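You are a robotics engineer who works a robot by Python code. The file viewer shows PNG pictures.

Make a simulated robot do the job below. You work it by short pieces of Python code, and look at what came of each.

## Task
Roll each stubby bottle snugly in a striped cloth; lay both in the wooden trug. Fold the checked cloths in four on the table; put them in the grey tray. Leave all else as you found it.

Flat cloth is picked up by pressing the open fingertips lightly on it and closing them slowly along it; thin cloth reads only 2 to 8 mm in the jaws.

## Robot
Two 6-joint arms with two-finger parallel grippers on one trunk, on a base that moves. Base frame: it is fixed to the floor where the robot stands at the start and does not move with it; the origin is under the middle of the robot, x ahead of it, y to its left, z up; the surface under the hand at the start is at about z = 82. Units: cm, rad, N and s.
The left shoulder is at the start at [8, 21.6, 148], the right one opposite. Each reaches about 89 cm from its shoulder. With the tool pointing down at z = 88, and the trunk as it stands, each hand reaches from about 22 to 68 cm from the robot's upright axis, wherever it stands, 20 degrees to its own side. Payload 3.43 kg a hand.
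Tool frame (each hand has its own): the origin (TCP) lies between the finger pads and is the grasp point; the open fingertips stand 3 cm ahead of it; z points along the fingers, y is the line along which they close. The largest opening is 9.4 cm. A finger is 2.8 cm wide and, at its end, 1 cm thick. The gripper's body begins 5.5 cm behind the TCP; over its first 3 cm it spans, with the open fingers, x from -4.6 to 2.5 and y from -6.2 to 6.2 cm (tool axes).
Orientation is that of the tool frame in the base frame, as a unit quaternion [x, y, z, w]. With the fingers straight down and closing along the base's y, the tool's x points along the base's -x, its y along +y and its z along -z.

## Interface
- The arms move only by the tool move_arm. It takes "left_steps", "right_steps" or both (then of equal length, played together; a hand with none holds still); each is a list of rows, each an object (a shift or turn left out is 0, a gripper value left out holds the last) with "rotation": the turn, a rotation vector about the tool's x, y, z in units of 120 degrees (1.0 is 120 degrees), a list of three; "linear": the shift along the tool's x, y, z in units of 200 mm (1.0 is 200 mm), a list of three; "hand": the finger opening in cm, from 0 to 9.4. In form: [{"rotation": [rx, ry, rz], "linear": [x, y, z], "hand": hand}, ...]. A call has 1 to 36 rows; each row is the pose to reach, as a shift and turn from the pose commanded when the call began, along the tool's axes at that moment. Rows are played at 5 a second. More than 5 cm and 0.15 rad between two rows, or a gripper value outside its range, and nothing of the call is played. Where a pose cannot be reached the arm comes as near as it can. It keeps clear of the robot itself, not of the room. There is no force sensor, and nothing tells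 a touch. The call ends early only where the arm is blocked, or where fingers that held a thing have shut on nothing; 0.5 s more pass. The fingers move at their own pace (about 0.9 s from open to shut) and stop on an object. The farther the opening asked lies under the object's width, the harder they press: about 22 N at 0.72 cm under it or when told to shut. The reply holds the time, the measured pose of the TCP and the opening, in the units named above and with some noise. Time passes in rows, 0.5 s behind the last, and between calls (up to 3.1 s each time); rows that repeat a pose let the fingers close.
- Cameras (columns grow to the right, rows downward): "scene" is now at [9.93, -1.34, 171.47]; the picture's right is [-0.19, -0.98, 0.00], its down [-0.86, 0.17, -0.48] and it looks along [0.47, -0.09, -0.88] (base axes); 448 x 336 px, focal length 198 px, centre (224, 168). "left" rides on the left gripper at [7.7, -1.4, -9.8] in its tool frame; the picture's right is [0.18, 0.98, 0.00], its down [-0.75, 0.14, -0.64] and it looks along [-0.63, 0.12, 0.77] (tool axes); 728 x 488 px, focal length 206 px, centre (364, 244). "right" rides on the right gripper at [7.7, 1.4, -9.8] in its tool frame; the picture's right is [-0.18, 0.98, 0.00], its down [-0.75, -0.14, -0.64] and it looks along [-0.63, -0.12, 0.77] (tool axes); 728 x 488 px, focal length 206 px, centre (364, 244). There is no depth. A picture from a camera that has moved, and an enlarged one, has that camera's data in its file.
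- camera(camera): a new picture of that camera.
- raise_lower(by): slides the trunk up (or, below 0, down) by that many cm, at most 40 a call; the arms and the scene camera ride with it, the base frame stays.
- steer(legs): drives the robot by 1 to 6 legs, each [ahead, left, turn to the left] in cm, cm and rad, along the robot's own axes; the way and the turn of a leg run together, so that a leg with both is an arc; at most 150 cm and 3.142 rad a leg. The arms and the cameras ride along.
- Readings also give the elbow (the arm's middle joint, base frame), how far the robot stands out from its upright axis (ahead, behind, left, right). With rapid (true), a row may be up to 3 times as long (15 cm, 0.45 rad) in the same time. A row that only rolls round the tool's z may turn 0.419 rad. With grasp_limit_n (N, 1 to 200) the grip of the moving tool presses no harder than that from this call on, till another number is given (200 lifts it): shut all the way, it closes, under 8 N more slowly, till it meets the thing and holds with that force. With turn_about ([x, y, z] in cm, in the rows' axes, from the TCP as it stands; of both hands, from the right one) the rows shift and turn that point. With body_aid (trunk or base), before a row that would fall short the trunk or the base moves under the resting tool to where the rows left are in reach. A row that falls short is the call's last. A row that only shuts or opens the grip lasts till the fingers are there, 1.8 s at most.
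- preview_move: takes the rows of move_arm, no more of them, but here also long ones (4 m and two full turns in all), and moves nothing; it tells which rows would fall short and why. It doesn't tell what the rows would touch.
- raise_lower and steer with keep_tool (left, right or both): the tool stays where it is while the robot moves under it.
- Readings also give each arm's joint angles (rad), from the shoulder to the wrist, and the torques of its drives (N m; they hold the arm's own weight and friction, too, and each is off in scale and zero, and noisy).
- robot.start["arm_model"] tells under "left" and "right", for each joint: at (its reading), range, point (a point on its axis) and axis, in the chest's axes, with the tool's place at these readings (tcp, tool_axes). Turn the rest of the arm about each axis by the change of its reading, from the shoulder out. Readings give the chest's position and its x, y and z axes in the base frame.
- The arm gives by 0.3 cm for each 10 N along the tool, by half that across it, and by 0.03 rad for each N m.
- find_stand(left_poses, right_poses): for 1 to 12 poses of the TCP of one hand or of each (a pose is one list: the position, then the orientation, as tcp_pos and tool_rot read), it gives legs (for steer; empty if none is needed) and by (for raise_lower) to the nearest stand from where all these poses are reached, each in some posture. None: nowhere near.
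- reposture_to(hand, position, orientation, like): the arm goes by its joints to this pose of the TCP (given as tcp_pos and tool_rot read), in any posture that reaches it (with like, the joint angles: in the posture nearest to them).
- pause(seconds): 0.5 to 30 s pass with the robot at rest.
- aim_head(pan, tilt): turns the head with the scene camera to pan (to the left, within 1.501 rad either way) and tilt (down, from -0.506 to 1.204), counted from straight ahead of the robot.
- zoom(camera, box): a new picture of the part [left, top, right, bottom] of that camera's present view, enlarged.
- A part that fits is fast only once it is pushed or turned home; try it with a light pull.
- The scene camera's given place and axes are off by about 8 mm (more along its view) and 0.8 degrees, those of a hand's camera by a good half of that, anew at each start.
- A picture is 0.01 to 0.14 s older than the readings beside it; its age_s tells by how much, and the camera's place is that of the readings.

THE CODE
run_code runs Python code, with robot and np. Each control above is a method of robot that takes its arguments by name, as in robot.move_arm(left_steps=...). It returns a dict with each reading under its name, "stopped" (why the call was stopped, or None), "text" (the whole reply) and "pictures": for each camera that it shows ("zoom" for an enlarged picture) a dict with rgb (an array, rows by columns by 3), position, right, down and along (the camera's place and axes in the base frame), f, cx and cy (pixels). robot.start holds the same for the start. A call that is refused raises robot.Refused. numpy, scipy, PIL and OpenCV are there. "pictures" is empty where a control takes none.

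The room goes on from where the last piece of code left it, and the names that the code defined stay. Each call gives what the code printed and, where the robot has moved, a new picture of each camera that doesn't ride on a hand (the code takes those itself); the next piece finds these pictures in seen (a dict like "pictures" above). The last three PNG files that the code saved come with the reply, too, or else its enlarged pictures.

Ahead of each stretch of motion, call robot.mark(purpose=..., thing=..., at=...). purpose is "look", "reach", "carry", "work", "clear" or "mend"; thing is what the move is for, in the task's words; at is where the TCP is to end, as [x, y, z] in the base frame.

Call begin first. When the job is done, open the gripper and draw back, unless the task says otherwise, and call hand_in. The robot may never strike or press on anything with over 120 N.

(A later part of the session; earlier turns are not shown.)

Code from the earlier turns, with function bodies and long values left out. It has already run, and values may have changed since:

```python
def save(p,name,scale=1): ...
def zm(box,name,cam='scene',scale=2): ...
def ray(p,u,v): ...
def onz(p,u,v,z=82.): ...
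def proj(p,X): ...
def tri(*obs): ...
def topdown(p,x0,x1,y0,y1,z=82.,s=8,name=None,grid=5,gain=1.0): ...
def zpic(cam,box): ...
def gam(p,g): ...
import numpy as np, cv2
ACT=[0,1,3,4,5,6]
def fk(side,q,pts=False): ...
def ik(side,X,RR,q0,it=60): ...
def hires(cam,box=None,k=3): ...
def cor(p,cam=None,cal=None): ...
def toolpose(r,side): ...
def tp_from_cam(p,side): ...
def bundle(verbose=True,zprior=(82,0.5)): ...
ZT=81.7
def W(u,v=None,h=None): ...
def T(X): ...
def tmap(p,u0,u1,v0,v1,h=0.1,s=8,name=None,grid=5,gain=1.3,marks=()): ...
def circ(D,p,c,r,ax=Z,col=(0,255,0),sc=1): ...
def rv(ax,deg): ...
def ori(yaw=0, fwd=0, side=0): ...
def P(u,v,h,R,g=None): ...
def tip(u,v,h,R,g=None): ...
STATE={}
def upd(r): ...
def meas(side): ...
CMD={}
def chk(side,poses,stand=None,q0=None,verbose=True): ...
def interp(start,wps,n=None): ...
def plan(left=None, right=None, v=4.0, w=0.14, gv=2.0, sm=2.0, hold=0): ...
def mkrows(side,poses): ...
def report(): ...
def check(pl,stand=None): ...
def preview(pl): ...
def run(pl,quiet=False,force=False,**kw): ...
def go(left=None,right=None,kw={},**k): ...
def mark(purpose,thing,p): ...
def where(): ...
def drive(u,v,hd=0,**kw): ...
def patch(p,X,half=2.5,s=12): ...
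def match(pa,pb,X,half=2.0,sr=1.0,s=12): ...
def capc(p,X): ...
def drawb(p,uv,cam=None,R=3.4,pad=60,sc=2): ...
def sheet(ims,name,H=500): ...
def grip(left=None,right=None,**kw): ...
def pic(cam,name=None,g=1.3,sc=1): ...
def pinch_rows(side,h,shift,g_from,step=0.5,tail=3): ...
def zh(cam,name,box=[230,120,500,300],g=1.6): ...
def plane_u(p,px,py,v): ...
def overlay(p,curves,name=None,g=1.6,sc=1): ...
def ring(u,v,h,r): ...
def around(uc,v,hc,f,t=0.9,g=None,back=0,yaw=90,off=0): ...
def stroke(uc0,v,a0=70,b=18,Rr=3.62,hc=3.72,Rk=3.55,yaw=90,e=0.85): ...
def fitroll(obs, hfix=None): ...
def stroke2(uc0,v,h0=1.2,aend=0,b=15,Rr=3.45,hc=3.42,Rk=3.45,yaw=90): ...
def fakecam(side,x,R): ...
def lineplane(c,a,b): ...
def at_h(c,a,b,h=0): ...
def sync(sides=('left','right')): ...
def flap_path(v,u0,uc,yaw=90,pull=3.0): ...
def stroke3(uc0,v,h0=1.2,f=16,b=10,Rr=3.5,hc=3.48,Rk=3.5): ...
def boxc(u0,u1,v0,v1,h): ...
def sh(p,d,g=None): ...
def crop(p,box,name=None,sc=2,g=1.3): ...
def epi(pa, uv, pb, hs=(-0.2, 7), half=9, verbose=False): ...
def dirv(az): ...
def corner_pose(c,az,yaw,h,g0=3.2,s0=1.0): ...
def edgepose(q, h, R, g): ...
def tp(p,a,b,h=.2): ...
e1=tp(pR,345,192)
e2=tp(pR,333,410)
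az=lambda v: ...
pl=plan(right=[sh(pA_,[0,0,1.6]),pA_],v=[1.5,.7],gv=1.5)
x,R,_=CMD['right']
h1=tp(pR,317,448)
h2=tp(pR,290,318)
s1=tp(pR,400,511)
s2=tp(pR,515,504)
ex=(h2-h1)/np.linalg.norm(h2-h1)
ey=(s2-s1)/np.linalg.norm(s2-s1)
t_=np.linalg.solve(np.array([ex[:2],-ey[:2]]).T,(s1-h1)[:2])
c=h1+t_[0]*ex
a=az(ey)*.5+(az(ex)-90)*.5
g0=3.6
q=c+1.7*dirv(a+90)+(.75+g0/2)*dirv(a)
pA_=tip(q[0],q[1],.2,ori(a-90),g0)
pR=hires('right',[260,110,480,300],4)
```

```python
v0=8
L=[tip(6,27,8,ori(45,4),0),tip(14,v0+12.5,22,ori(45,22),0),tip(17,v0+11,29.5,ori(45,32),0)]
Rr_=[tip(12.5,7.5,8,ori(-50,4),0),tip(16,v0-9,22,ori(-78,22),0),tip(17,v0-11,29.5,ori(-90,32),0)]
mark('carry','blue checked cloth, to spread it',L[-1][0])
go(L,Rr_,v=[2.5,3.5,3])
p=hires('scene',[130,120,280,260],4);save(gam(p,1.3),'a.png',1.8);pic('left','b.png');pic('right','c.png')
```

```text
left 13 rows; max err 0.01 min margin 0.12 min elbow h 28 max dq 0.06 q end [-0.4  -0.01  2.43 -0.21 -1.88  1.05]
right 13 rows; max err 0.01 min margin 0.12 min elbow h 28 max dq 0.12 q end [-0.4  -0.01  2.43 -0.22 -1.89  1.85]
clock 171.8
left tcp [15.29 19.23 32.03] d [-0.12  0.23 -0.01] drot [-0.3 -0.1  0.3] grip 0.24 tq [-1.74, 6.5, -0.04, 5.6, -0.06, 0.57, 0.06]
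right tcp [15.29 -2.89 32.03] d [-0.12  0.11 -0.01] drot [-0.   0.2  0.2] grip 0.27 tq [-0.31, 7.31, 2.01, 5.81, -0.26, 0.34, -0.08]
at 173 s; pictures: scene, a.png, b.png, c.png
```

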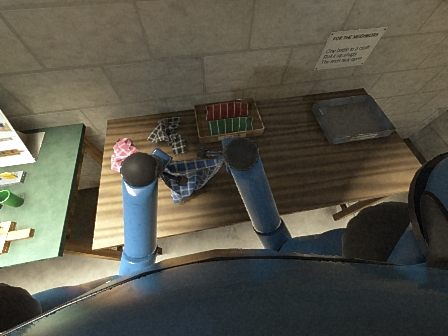

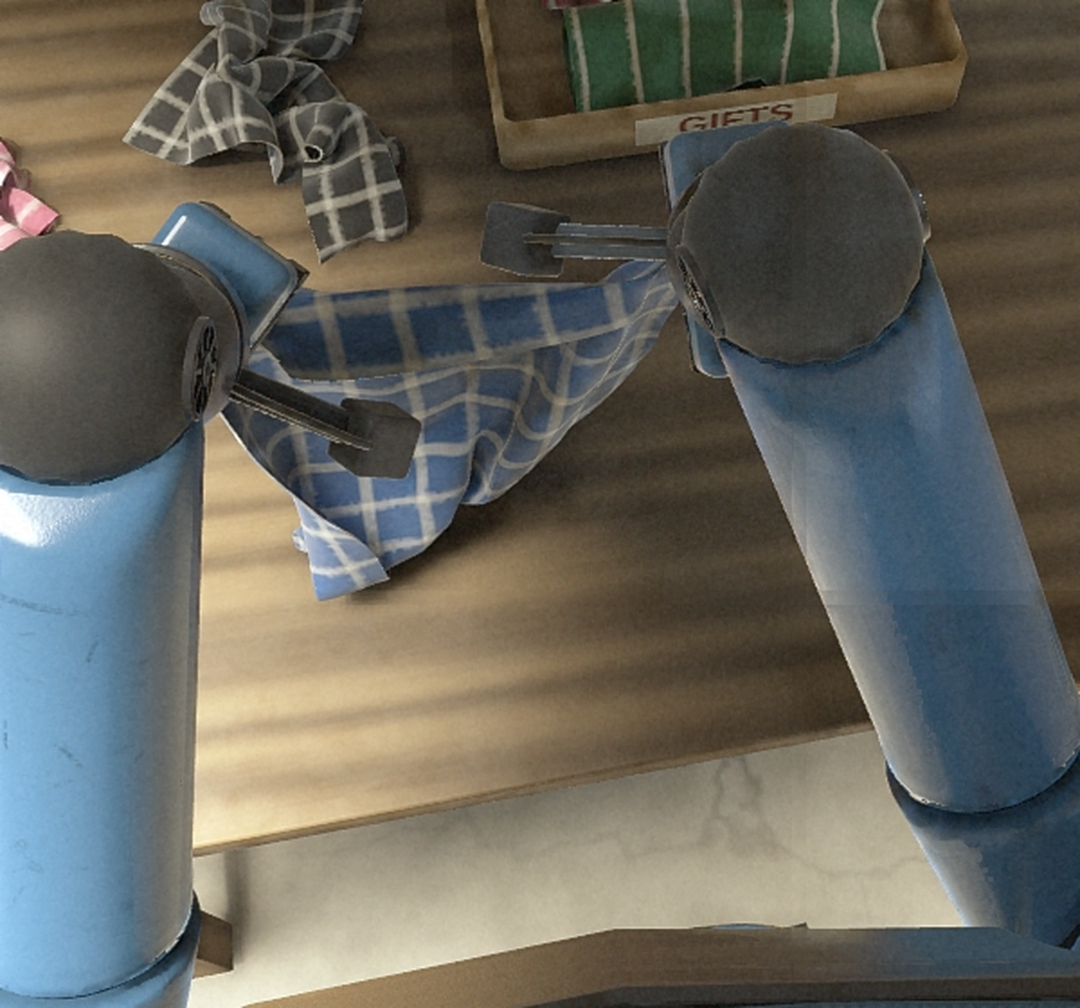

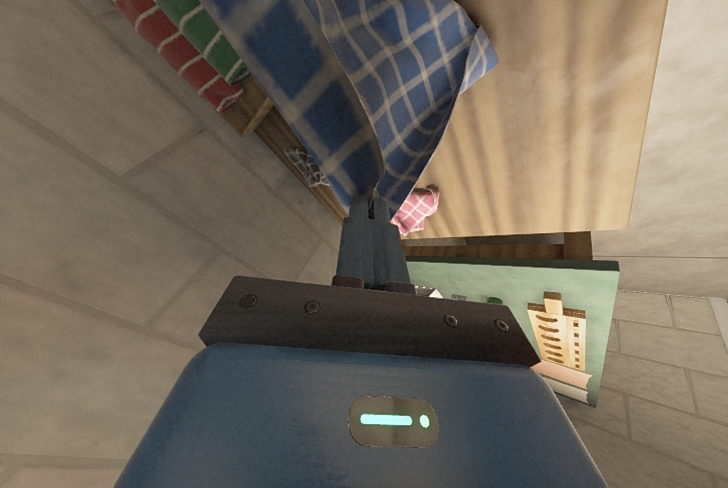

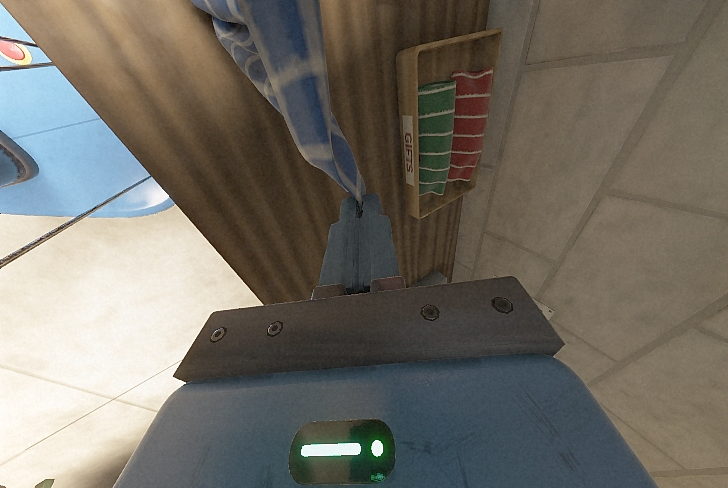

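```python
pS=hires('scene',[155,150,230,210],6);save(gam(pS,1.5),'a.png',2.6)
pL=hires('left',[280,0,520,220],4);save(gam(pL,1.5),'b.png')
pR=hires('right',[170,0,400,220],4);save(gam(pR,1.7),'c.png')
```

```text
at 173 s; pictures: a.png, b.png, c.png
```

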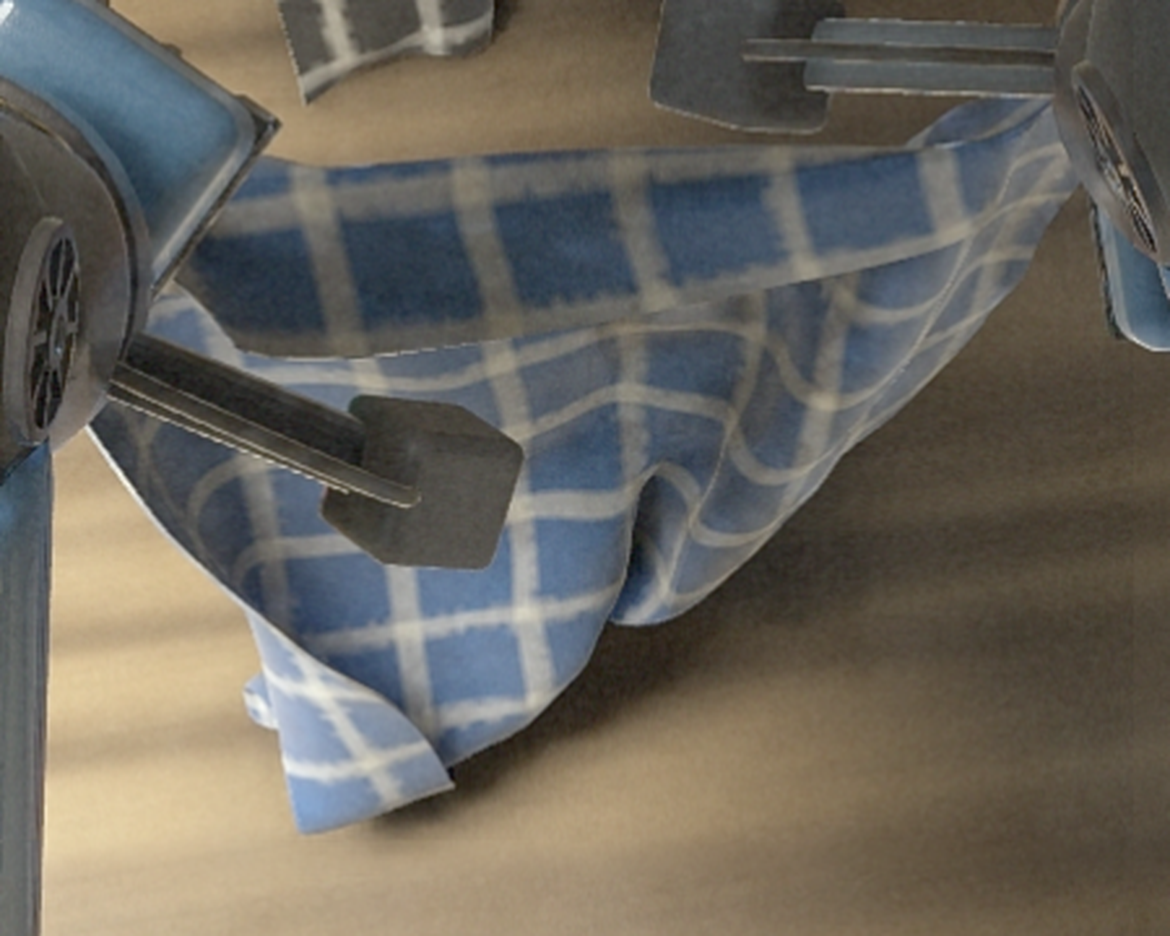

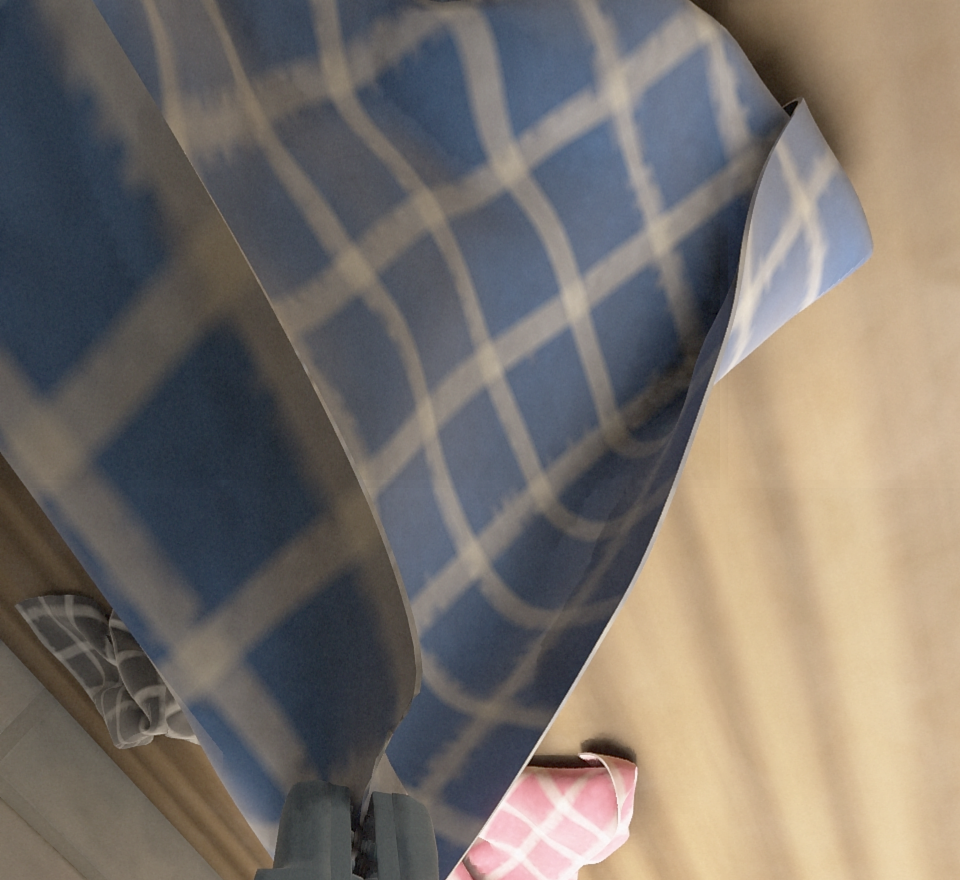

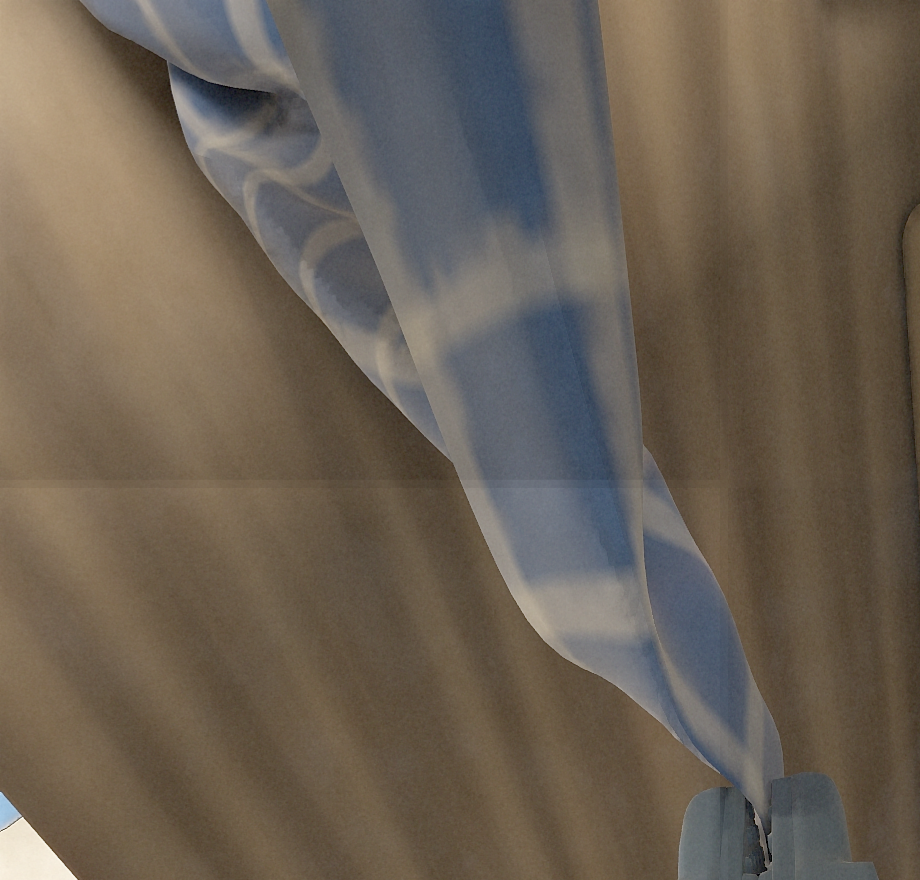

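```python
r=robot.raise_lower(by=4.3);upd(r);sync();print(where(),STATE['trunk travel left (down, up)'])
L=[tip(21,v0+11,41,ori(45,46),0)];Rr_=[tip(21,v0-11,41,ori(-90,46),0)]
mark('carry','blue checked cloth, to spread it',L[-1][0])
go(L,Rr_,v=2.5)
pS=hires('scene',[130,110,270,230],5);save(gam(pS,1.5),'a.png',1.6);pic('left','b.png');pic('right','c.png')
```

```text
(np.float64(-28.30997370726539), np.float64(7.730691257551633), np.float64(150.34), np.float64(0.45624415170503524)) [-83.5, 0.5]
left 6 rows; max err 0.00 min margin 0.07 min elbow h 32 max dq 0.03 q end [-0.41  0.07  2.49 -0.29 -1.79  1.  ]
right 6 rows; max err 0.00 min margin 0.07 min elbow h 32 max dq 0.03 q end [-0.41  0.07  2.5  -0.3  -1.8   1.8 ]
clock 175.4
left tcp [18.82 18.98 43.04] d [-0.02 -0.02 -0.04] drot [ 0.3  0.2 -0.1] grip 0.24 tq [-1.58, 6.47, -0.44, 6.08, -0.14, 0.78, 0.0]
right tcp [18.7  -2.98 43.06] d [-0.14  0.02 -0.02] drot [-0.  -0.6 -0.2] grip 0.27 tq [0.48, 9.58, 1.99, 5.38, -0.18, 0.45, -0.1]
at 176 s; pictures: scene, a.png, b.png, c.png
```

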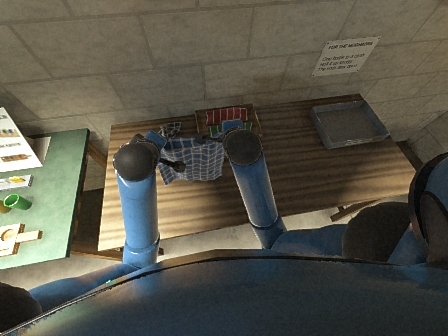

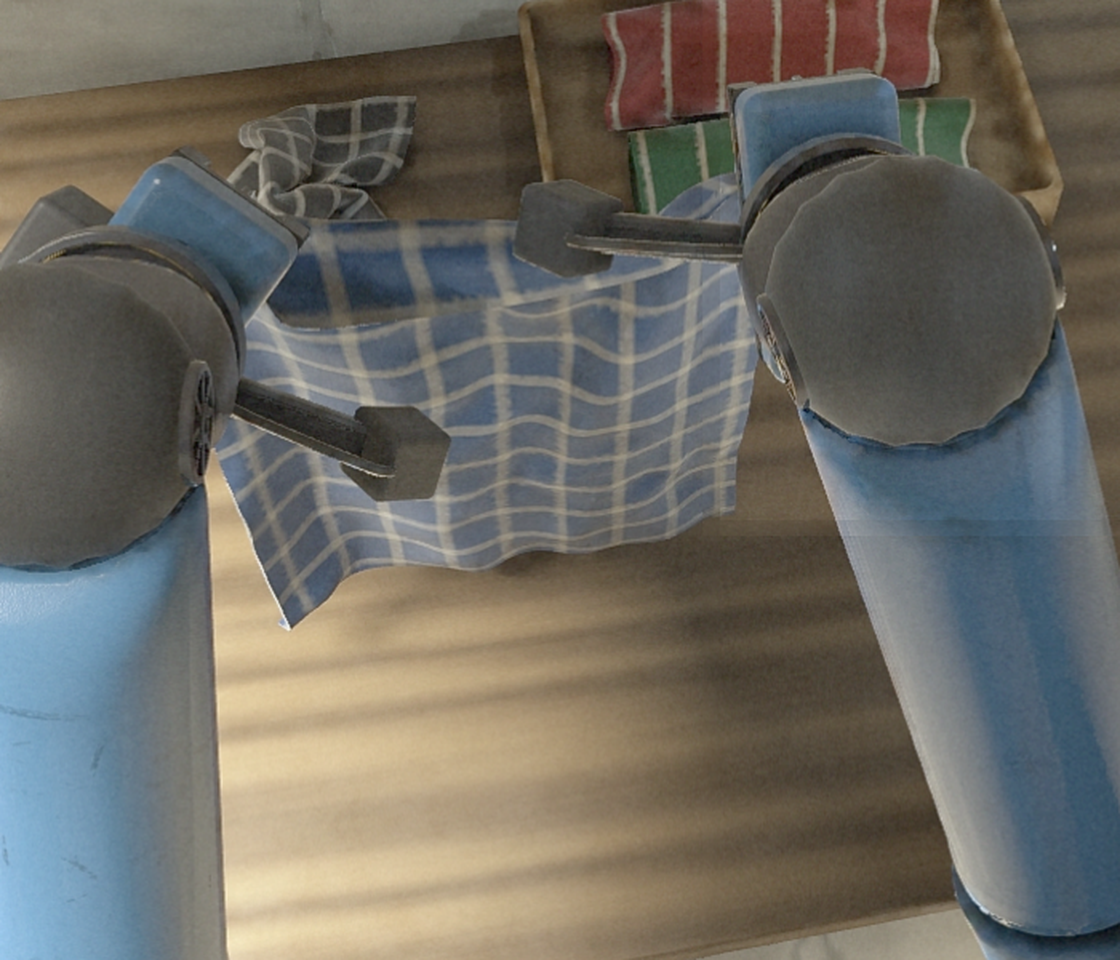

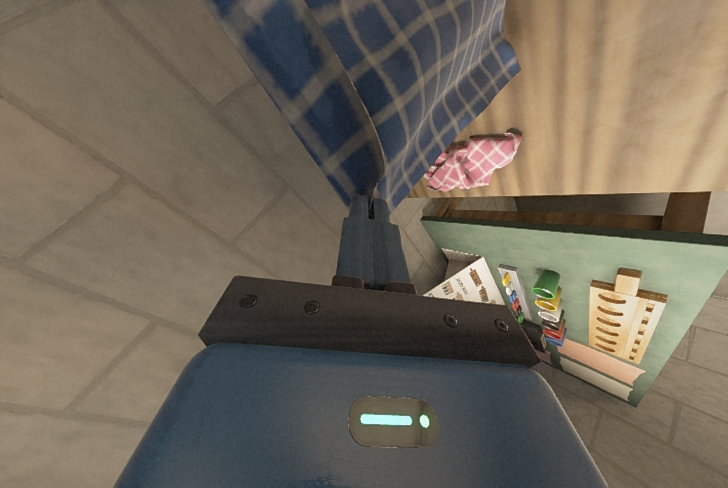

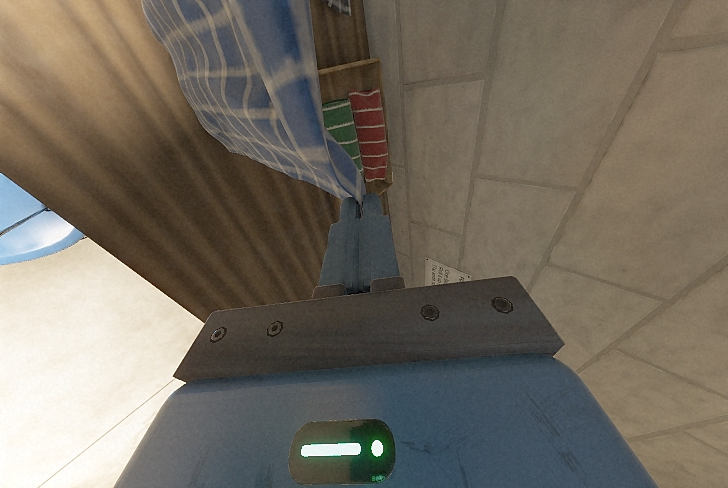

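```python
pL=pic('left');pR=pic('right')
a=tri((cor(pS),289/1.6,630/1.6),(cor(pL),521,69));print(T(a[0]),a[1])
for q in((228,150),(215,141),(200,125)):
    a=tri((cor(pS),735/1.6,513/1.6),(cor(pR),*q));print(T(a[0]),a[1])
pRz=hires('right',[120,0,400,220],3);save(gam(pRz,1.7),'a.png');pLz=hires('left',[380,0,560,200],4);save(gam(pLz,1.5),'b.png')
```

```text
[25.34 26.84 -1.18] [1.43, 1.43]
[22.84 -1.81  7.55] [0.34, 0.34]
[20.94 -0.56 11.45] [1.2, 1.2]
[18.91  0.91 16.55] [2.22, 2.22]
at 178 s; pictures: a.png, b.png
```

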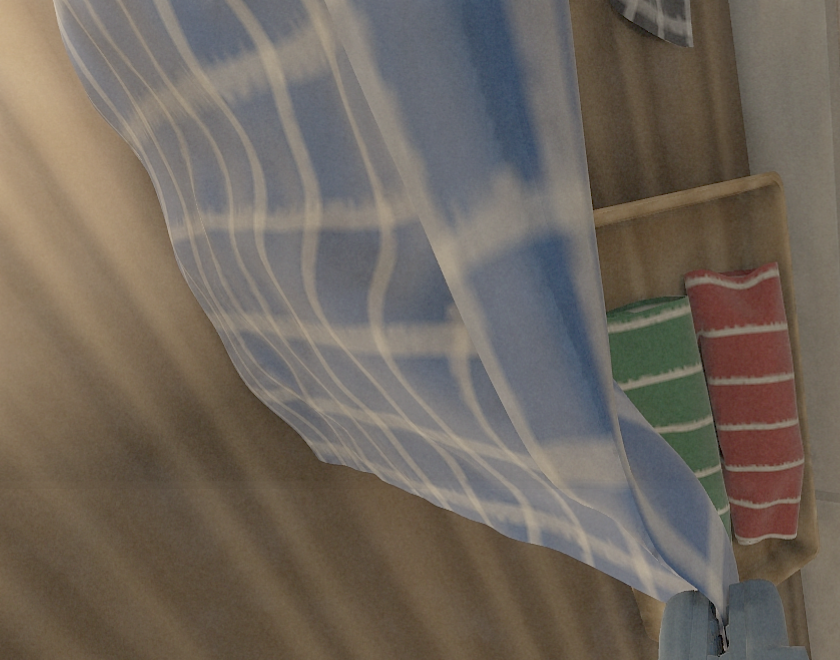

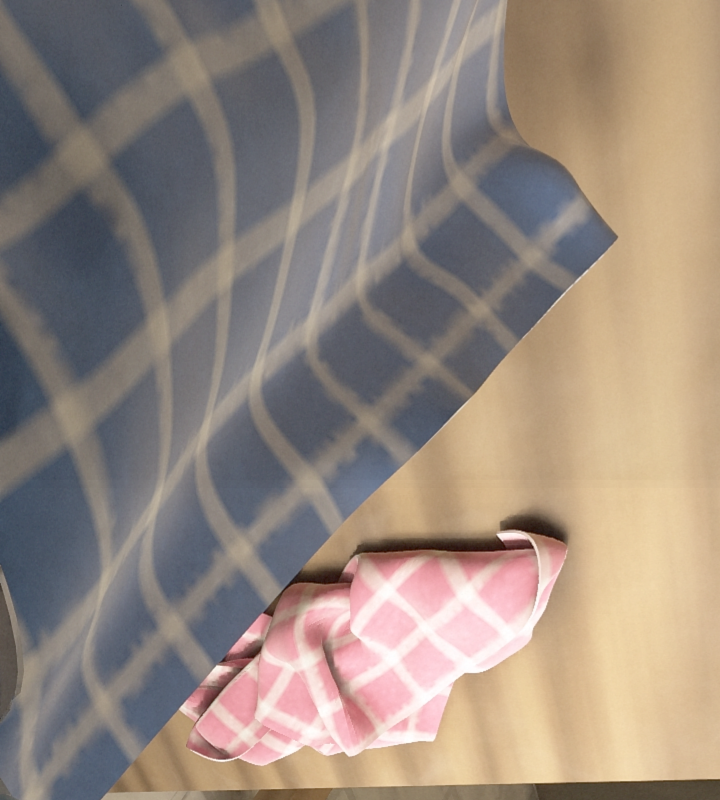

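```python
pS=hires('scene',[130,110,270,230],5);save(gam(pS,1.5),'a.png',1.6)
pRz=hires('right',[120,0,400,220],3);save(gam(pRz,1.7),'b.png');pLz=hires('left',[380,0,560,200],4);save(gam(pLz,1.5),'c.png')
```

```text
at 178 s; pictures: a.png, b.png, c.png
```

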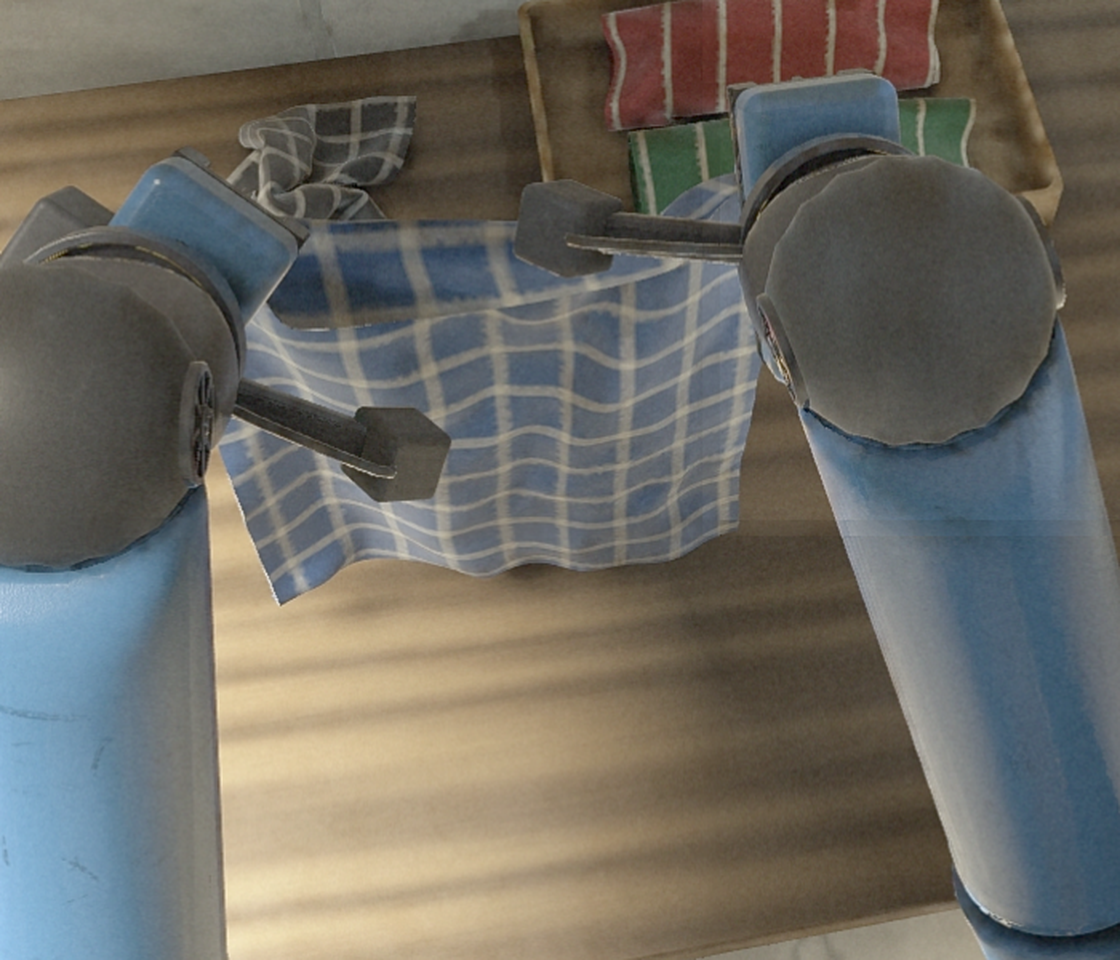

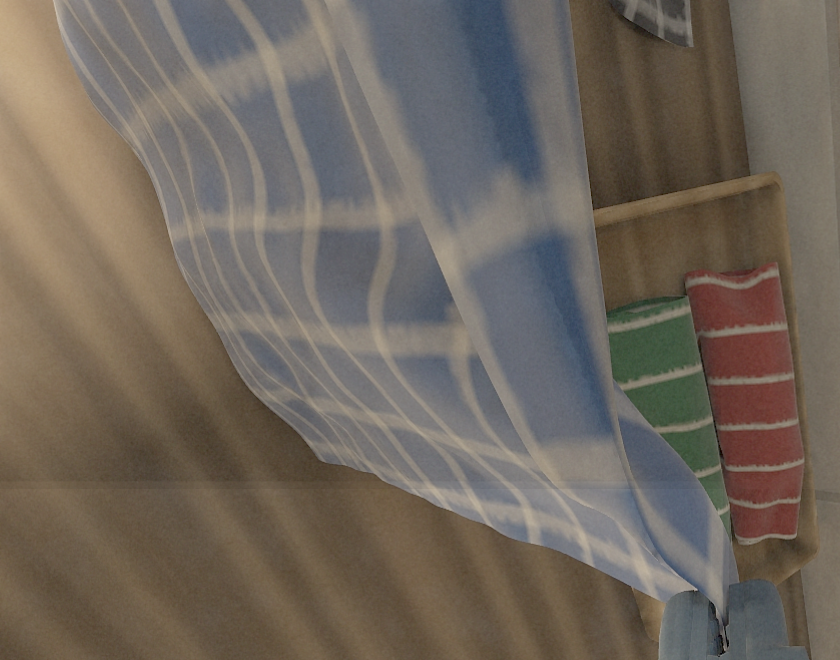

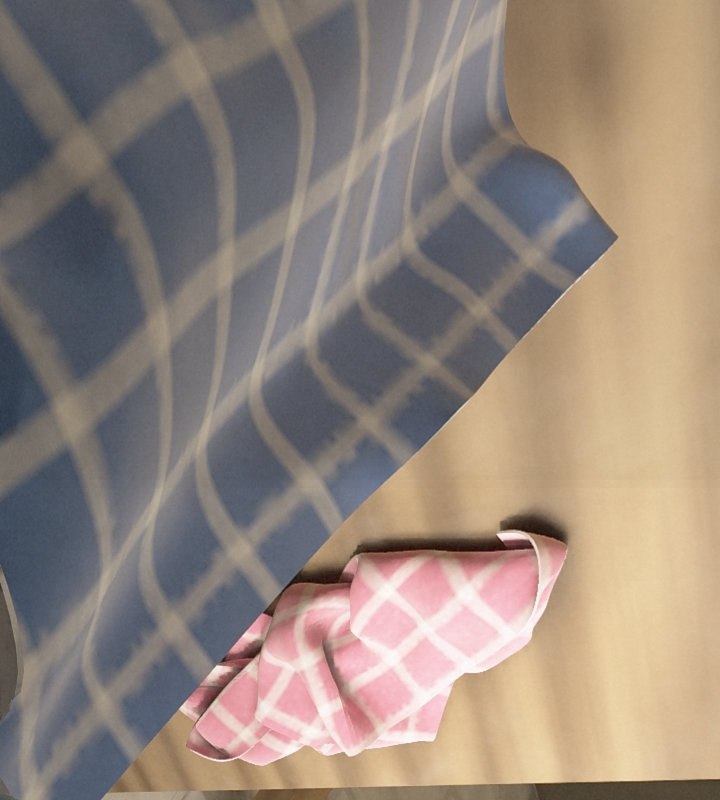

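```python
a=tri((cor(pS),280/1.6,605/1.6),(cor(pLz),618,237));print(T(a[0]),a[1])
a=tri((cor(pS),738/1.6,527/1.6),(cor(pRz),320,461));print(T(a[0]),a[1])
mark('carry','blue checked cloth to the free part of the table',(19,-35,43))
r=drive(-29,-46,0);report()
```

```text
[21.64 24.47  7.75] [0.07, 0.07]
[22.6  -2.19  6.21] [0.09, 0.09]
stopped None now [-28.75 -44.75 150.34   0.55] [51.0, 41.0, 38.0, 38.0]
left tcp [ 18.37 -33.47  43.01] d [-0.04  0.04 -0.07] drot [0. 0. 0.] grip 0.24 tq [-1.57, 7.11, -0.62, 6.56, -0.12, 0.79, 0.01]
right tcp [ 18.29 -55.41  43.06] d [-0.04  0.   -0.07] drot [0. 0. 0.] grip 0.27 tq [-0.17, 9.55, 1.81, 5.6, -0.44, 0.44, -0.04]
at 182 s; pictures: scene
```

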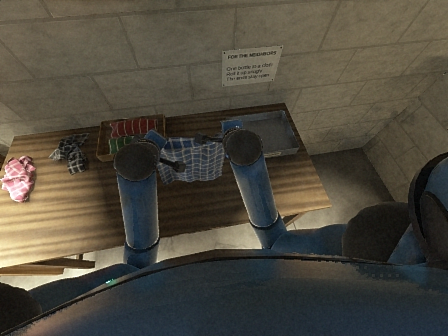

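```python
print(where(),STATE['clock'])
pS=hires('scene',[130,110,290,240],5);save(gam(pS,1.5),'a.png',1.4)
c1=-46
for hh,uu,f in((38,17,44),(36,16,42),(30,24,42),(18,38,42),(11,47,42),(9,49,45),(20,36,20),(8,24,0),(1,23,0)):
    for s,yw,dv in(('left',45,11),('right',-90,-11)):
        a=chk(s,[tip(uu,c1+dv,hh,ori(yw,f))],verbose=False)[0];print(s,hh,uu,f,a[0][ACT],round(a[1],2))
```

```text
(np.float64(-28.74695727595284), np.float64(-44.74502832170424), np.float64(150.34), np.float64(0.548627969522324)) 182.1
left 38 17 44 [-0.51 -0.04  2.52 -0.35 -1.76  1.09] 0.0
right 38 17 44 [-0.4  -0.08  2.56 -0.28 -1.74  1.83] 0.0
left 36 16 42 [-0.52 -0.09  2.5  -0.34 -1.74  1.12] 0.01
right 36 16 42 [-0.41 -0.13  2.54 -0.28 -1.72  1.85] 0.01
left 30 24 42 [-0.39 -0.01  2.19 -0.26 -1.49  1.1 ] 0.0
right 30 24 42 [-0.3  -0.04  2.22 -0.21 -1.47  1.83] 0.0
left 18 38 42 [-0.28  0.26  1.45 -0.21 -1.01  1.1 ] 0.0
right 18 38 42 [-0.2   0.23  1.49 -0.17 -1.01  1.82] 0.0
left 11 47 42 [-0.23  0.63  0.63 -0.28 -0.56  1.19] 0.0
right 11 47 42 [-0.17  0.58  0.72 -0.21 -0.59  1.88] 0.0
left 9 49 45 [-0.23  0.9   0.03 -0.57 -0.17  1.49] 2.15
right 9 49 45 [-0.16  0.77  0.26 -0.4  -0.28  2.08] 0.85
left 20 36 20 [-0.25  0.44  1.4  -0.08 -1.49  1.01] 0.01
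right 20 36 20 [-0.18  0.41  1.44 -0.06 -1.51  1.75] 0.0
left 8 24 0 [-0.27  0.32  1.25 -0.   -1.57  1.04] 0.0
right 8 24 0 [-0.2   0.28  1.29  0.   -1.58  1.78] 0.0
left 1 23 0 [-0.27  0.34  0.99 -0.   -1.33  1.05] 0.0
right 1 23 0 [-0.2   0.31  1.04  0.   -1.34  1.78] 0.01
at 183 s; pictures: a.png
```

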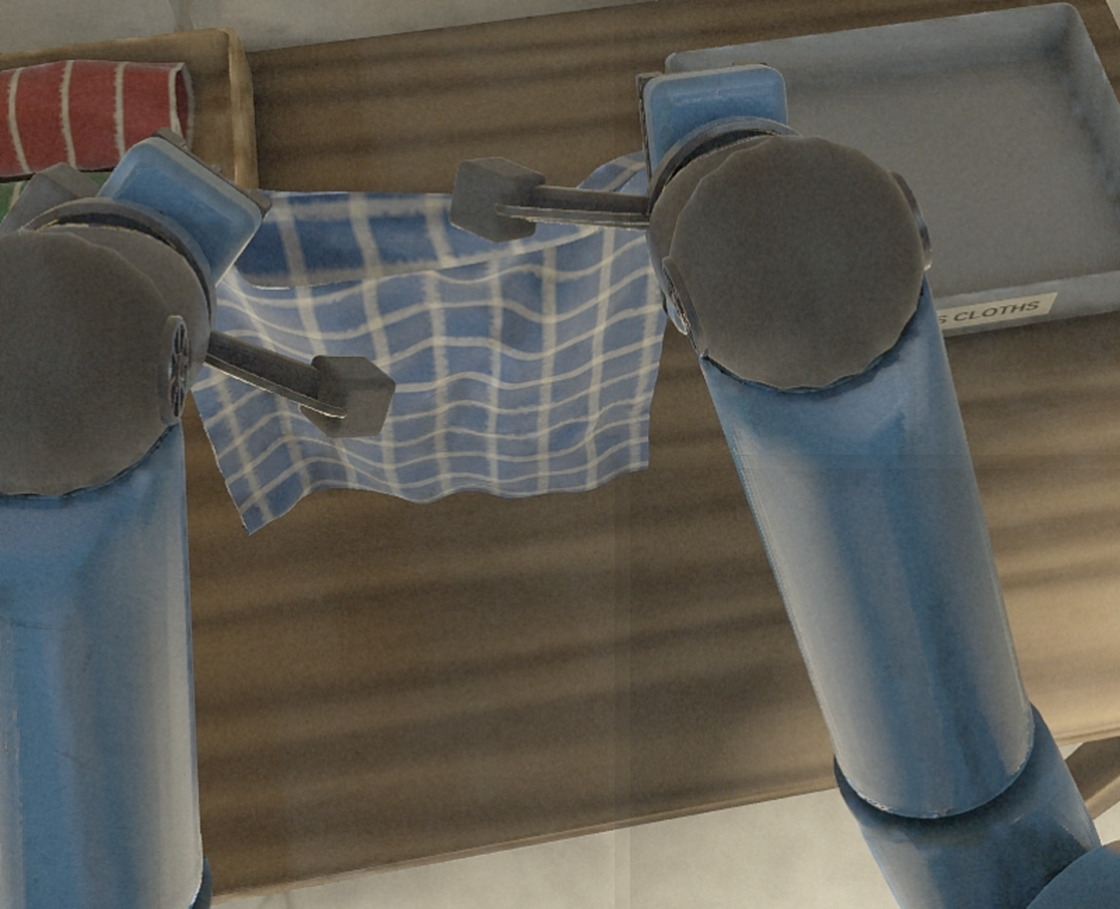

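```python
c1=-46
def two(u,h,f,c=None,dl=(0,0),sep=22,yl=45,yr=-90):
    c=c1 if c is None else c
    return tip(u+dl[0],c+sep/2,h+dl[1],ori(yl,f),0),tip(u,c-sep/2,h,ori(yr,f),0)
W_=[two(16.8,38.5,43,dl=(0,-1.2)),two(16.8,36.5,42,dl=(0,-1.3)),two(20,33.3,42,dl=(0,-1.3)),two(28,26.5,42,dl=(-.3,-1.1)),two(38,18,42,dl=(-.6,-.8)),two(47.3,10.5,43,dl=(-1,-.4))]
mark('work','blue checked cloth, laying it flat',W_[-1][0][0])
go([w[0] for w in W_],[w[1] for w in W_],v=[1.4,.9,1.8,2.4,2.4,2.2])
pS=hires('scene',[150,120,270,230],6);save(gam(pS,1.5),'a.png',1.5);tmap(pS,5,55,-68,-24,s=18,name='b.png');pic('right','c.png',1.5)
```

```text
left 26 rows; max err 0.01 min margin 0.06 min elbow h 32 max dq 0.17 q end [-0.24  0.61  0.63 -0.31 -0.53  1.22]
right 26 rows; max err 0.01 min margin 0.00 min elbow h 32 max dq 0.17 q end [-0.17  0.6   0.66 -0.24 -0.53  1.91]
clock 188.4
left tcp [ 44.15 -35.12  12.2 ] d [-0.1  -0.12 -0.09] drot [-0.1 -0.1  0.2] grip 0.24 tq [-2.27, 16.69, -0.88, 7.7, -0.08, 0.53, -0.02]
right tcp [ 45.18 -57.15  12.6 ] d [-0.08 -0.15 -0.09] drot [-0.   0.1 -0. ] grip 0.27 tq [-0.31, 21.8, 1.91, 7.38, -0.14, 0.33, -0.06]
at 189 s; pictures: scene, a.png, b.png, c.png
```

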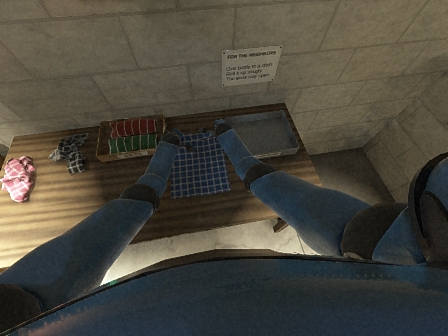

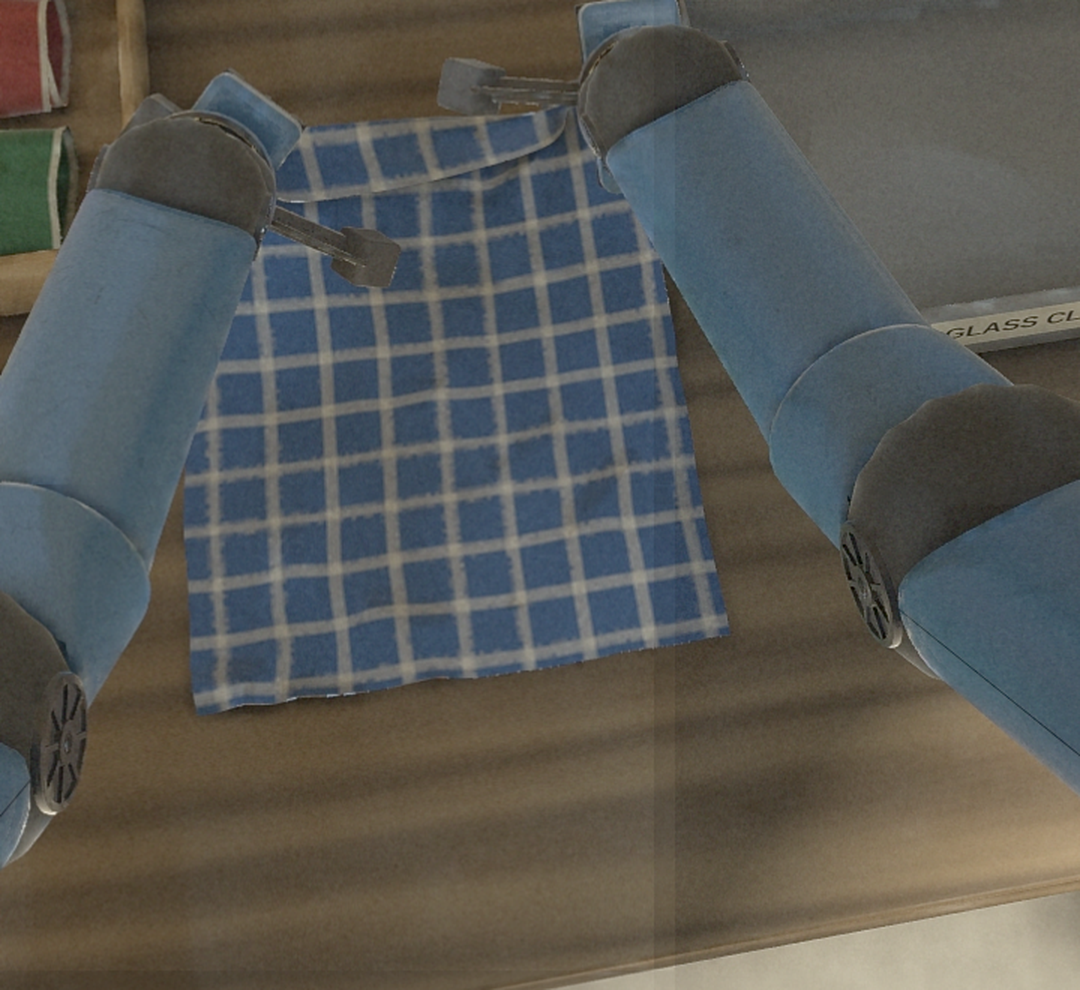

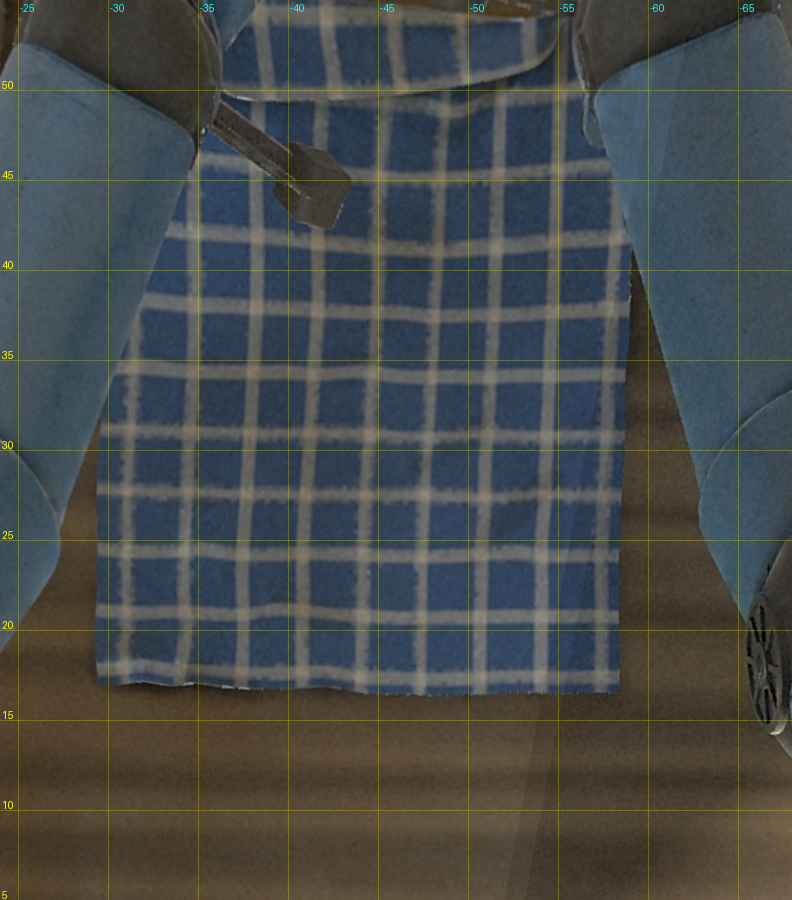

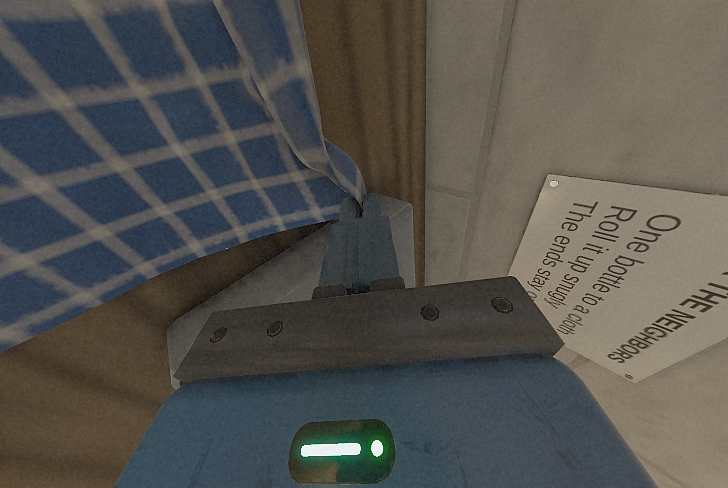

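```python
tL=np.array([20.1,-32.6]);tR=np.array([20.8,-56.4])
def fold1(tL,tR,yl,yr,start=None):
    L=[];Rr_=[]
    for du,h,f,k in((21.5,12.8,32,.3),(14.5,13.2,18,.6),(6.5,9.8,4,.9),(1.6,4.8,-4,1),(0.2,2.6,-5,1)):
        vl=CMD['left'][0][1]*(1-k)+tL[1]*k;vr=CMD['right'][0][1]*(1-k)+tR[1]*k
        L.append(tip(tL[0]+du,vl,h,ori(yl,f),0));Rr_.append(tip(tR[0]+du,vr,h,ori(yr,f),0))
    return L,Rr_
L,Rr_=fold1(tL,tR,45,-90)
mark('work','blue checked cloth, first fold',L[-1][0])
go(L,Rr_,v=[2.4,2.6,2.6,2.0,1.2])
pS=hires('scene',[150,130,270,230],6);save(gam(pS,1.5),'a.png',1.5);pic('left','b.png',1.5,1.3);pic('right','c.png',1.5,1.3)
```

```text
left 16 rows; max err 0.01 min margin 0.46 min elbow h 35 max dq 0.18 q end [-0.22  0.28  1.13  0.02 -1.49  0.99]
right 16 rows; max err 0.01 min margin 0.46 min elbow h 35 max dq 0.18 q end [-0.22  0.3   1.1   0.02 -1.48  1.8 ]
clock 192.5
left tcp [ 20.43 -32.75   5.5 ] d [-0.13 -0.15 -0.09] drot [ 0.  -0.1  0.3] grip 0.24 tq [-0.37, 10.71, -0.65, 7.1, -0.47, -0.3, -0.03]
right tcp [ 21.15 -56.52   5.5 ] d [-0.12 -0.12 -0.09] drot [-0.  -0.1  0.2] grip 0.27 tq [0.94, 15.34, 1.94, 6.66, -0.65, -0.29, -0.1]
at 192 s; pictures: scene, a.png, b.png, c.png
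```

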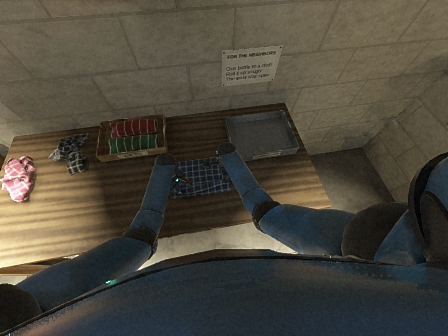

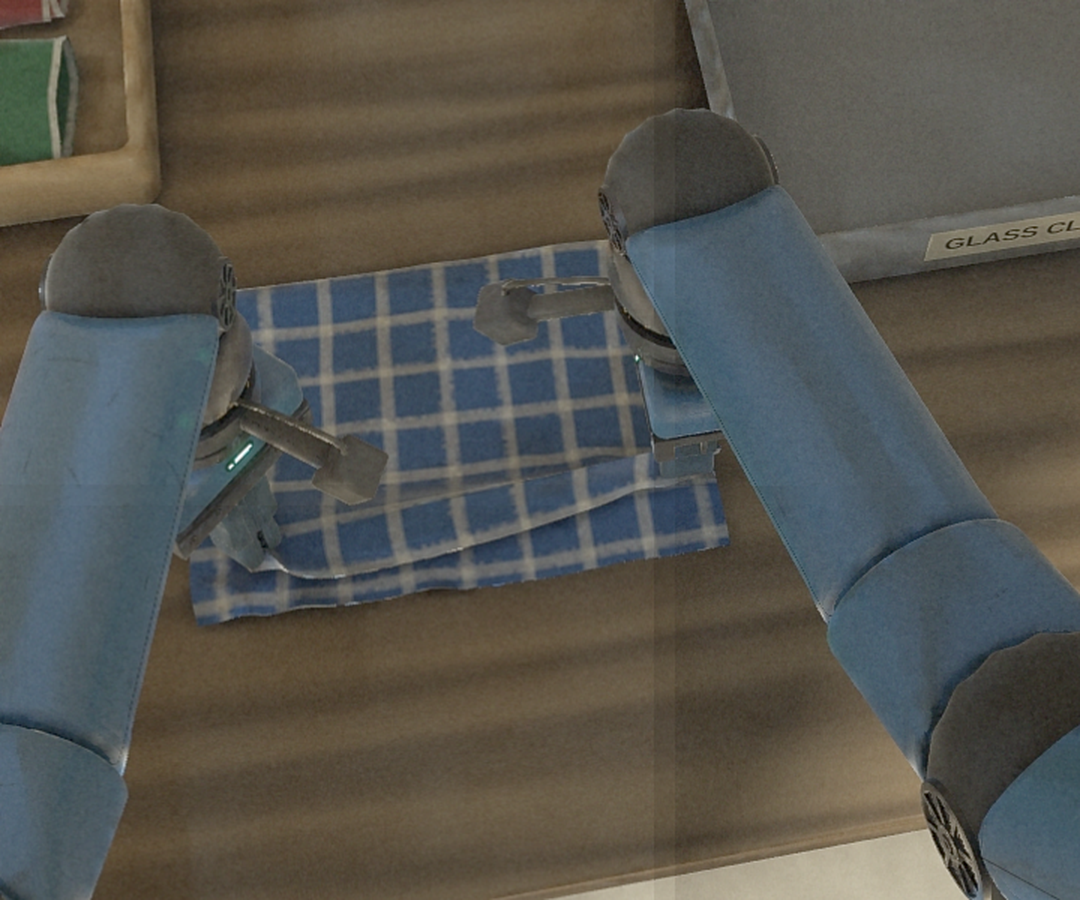

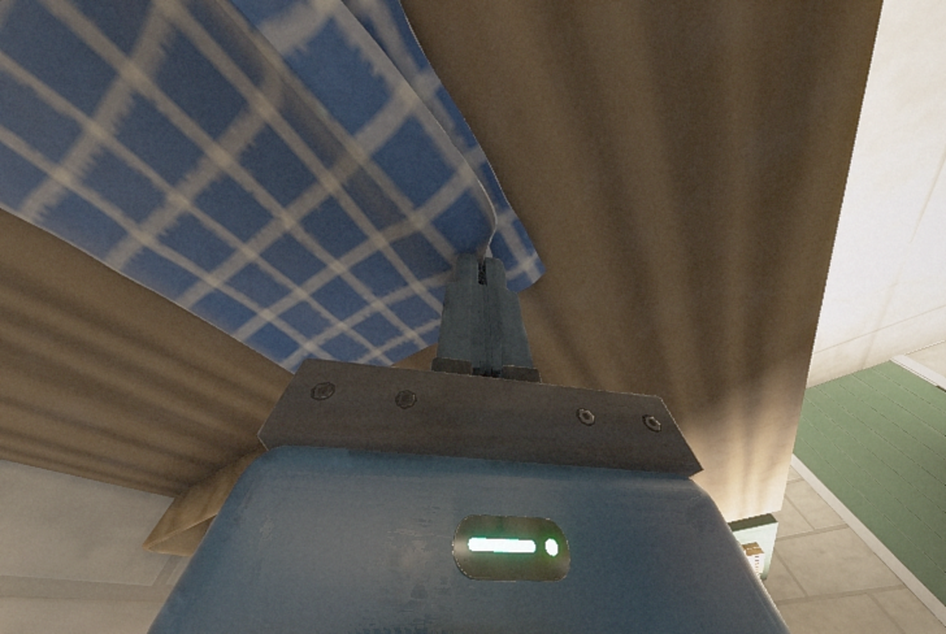

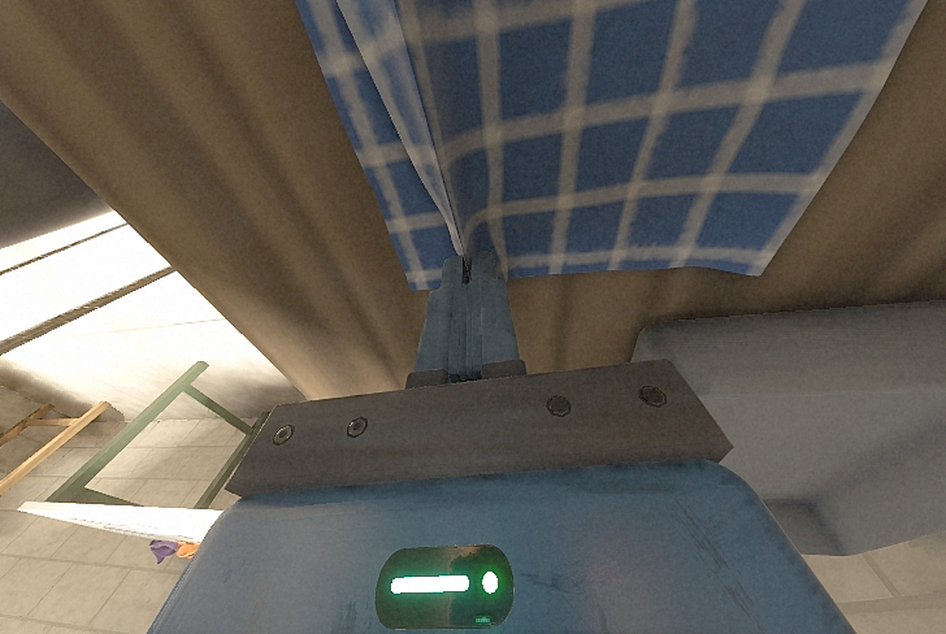

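```python
def release2(tL,tR,yl,yr,dL,dR,h=.72,go_=4.4):
    L=[tip(tL[0],tL[1],h,ori(yl),0)];Rr_=[tip(tR[0],tR[1],h,ori(yr),0)]
    L+=[sh(L[0],-go_/2*dL,go_),sh(L[0],-go_/2*dL+[0,0,4],go_)];Rr_+=[sh(Rr_[0],-go_/2*dR,go_),sh(Rr_[0],-go_/2*dR+[0,0,4],go_)]
    return L,Rr_
L,Rr_=release2(tL+[.1,.15],tR+[.1,.1],45,-90,dirv(-45),dirv(0))
L+=[P(24,-25,12,ori(8),4.4)];Rr_+=[P(18,-69,14,ori(-50,8),4.4)]
mark('clear','blue checked cloth',L[-1][0])
go(L,Rr_,v=[1,1,2,3.5],gv=[2,.8,2,2])
pS=hires('scene',[150,130,270,230],6);save(gam(pS,1.5),'a.png',1.5);tmap(pS,8,45,-65,-22,h=.4,s=22,name='b.png');pic('left','c.png',1.5,1.3)
```

```text
left 17 rows; max err 0.00 min margin 0.39 min elbow h 33 max dq 0.15 q end [-0.05  0.27  1.35  0.   -1.62  0.18]
right 17 rows; max err 0.01 min margin 0.40 min elbow h 32 max dq 0.20 q end [ 0.08  0.    1.74  0.01 -1.61  0.8 ]
clock 196.4
left tcp [ 23.95 -25.13  11.92] d [-0.05 -0.13 -0.08] drot [0.1 0.  0.1] grip 4.25 tq [-1.94, 12.32, -0.49, 7.1, -0.07, -0.08, 0.03]
right tcp [ 17.96 -69.2   13.94] d [-0.04 -0.2  -0.06] drot [ 0.1 -0.  -0.2] grip 4.28 tq [-0.46, 10.4, 1.99, 7.01, -0.09, -0.02, 0.0]
at 196 s; pictures: scene, a.png, b.png, c.png
```

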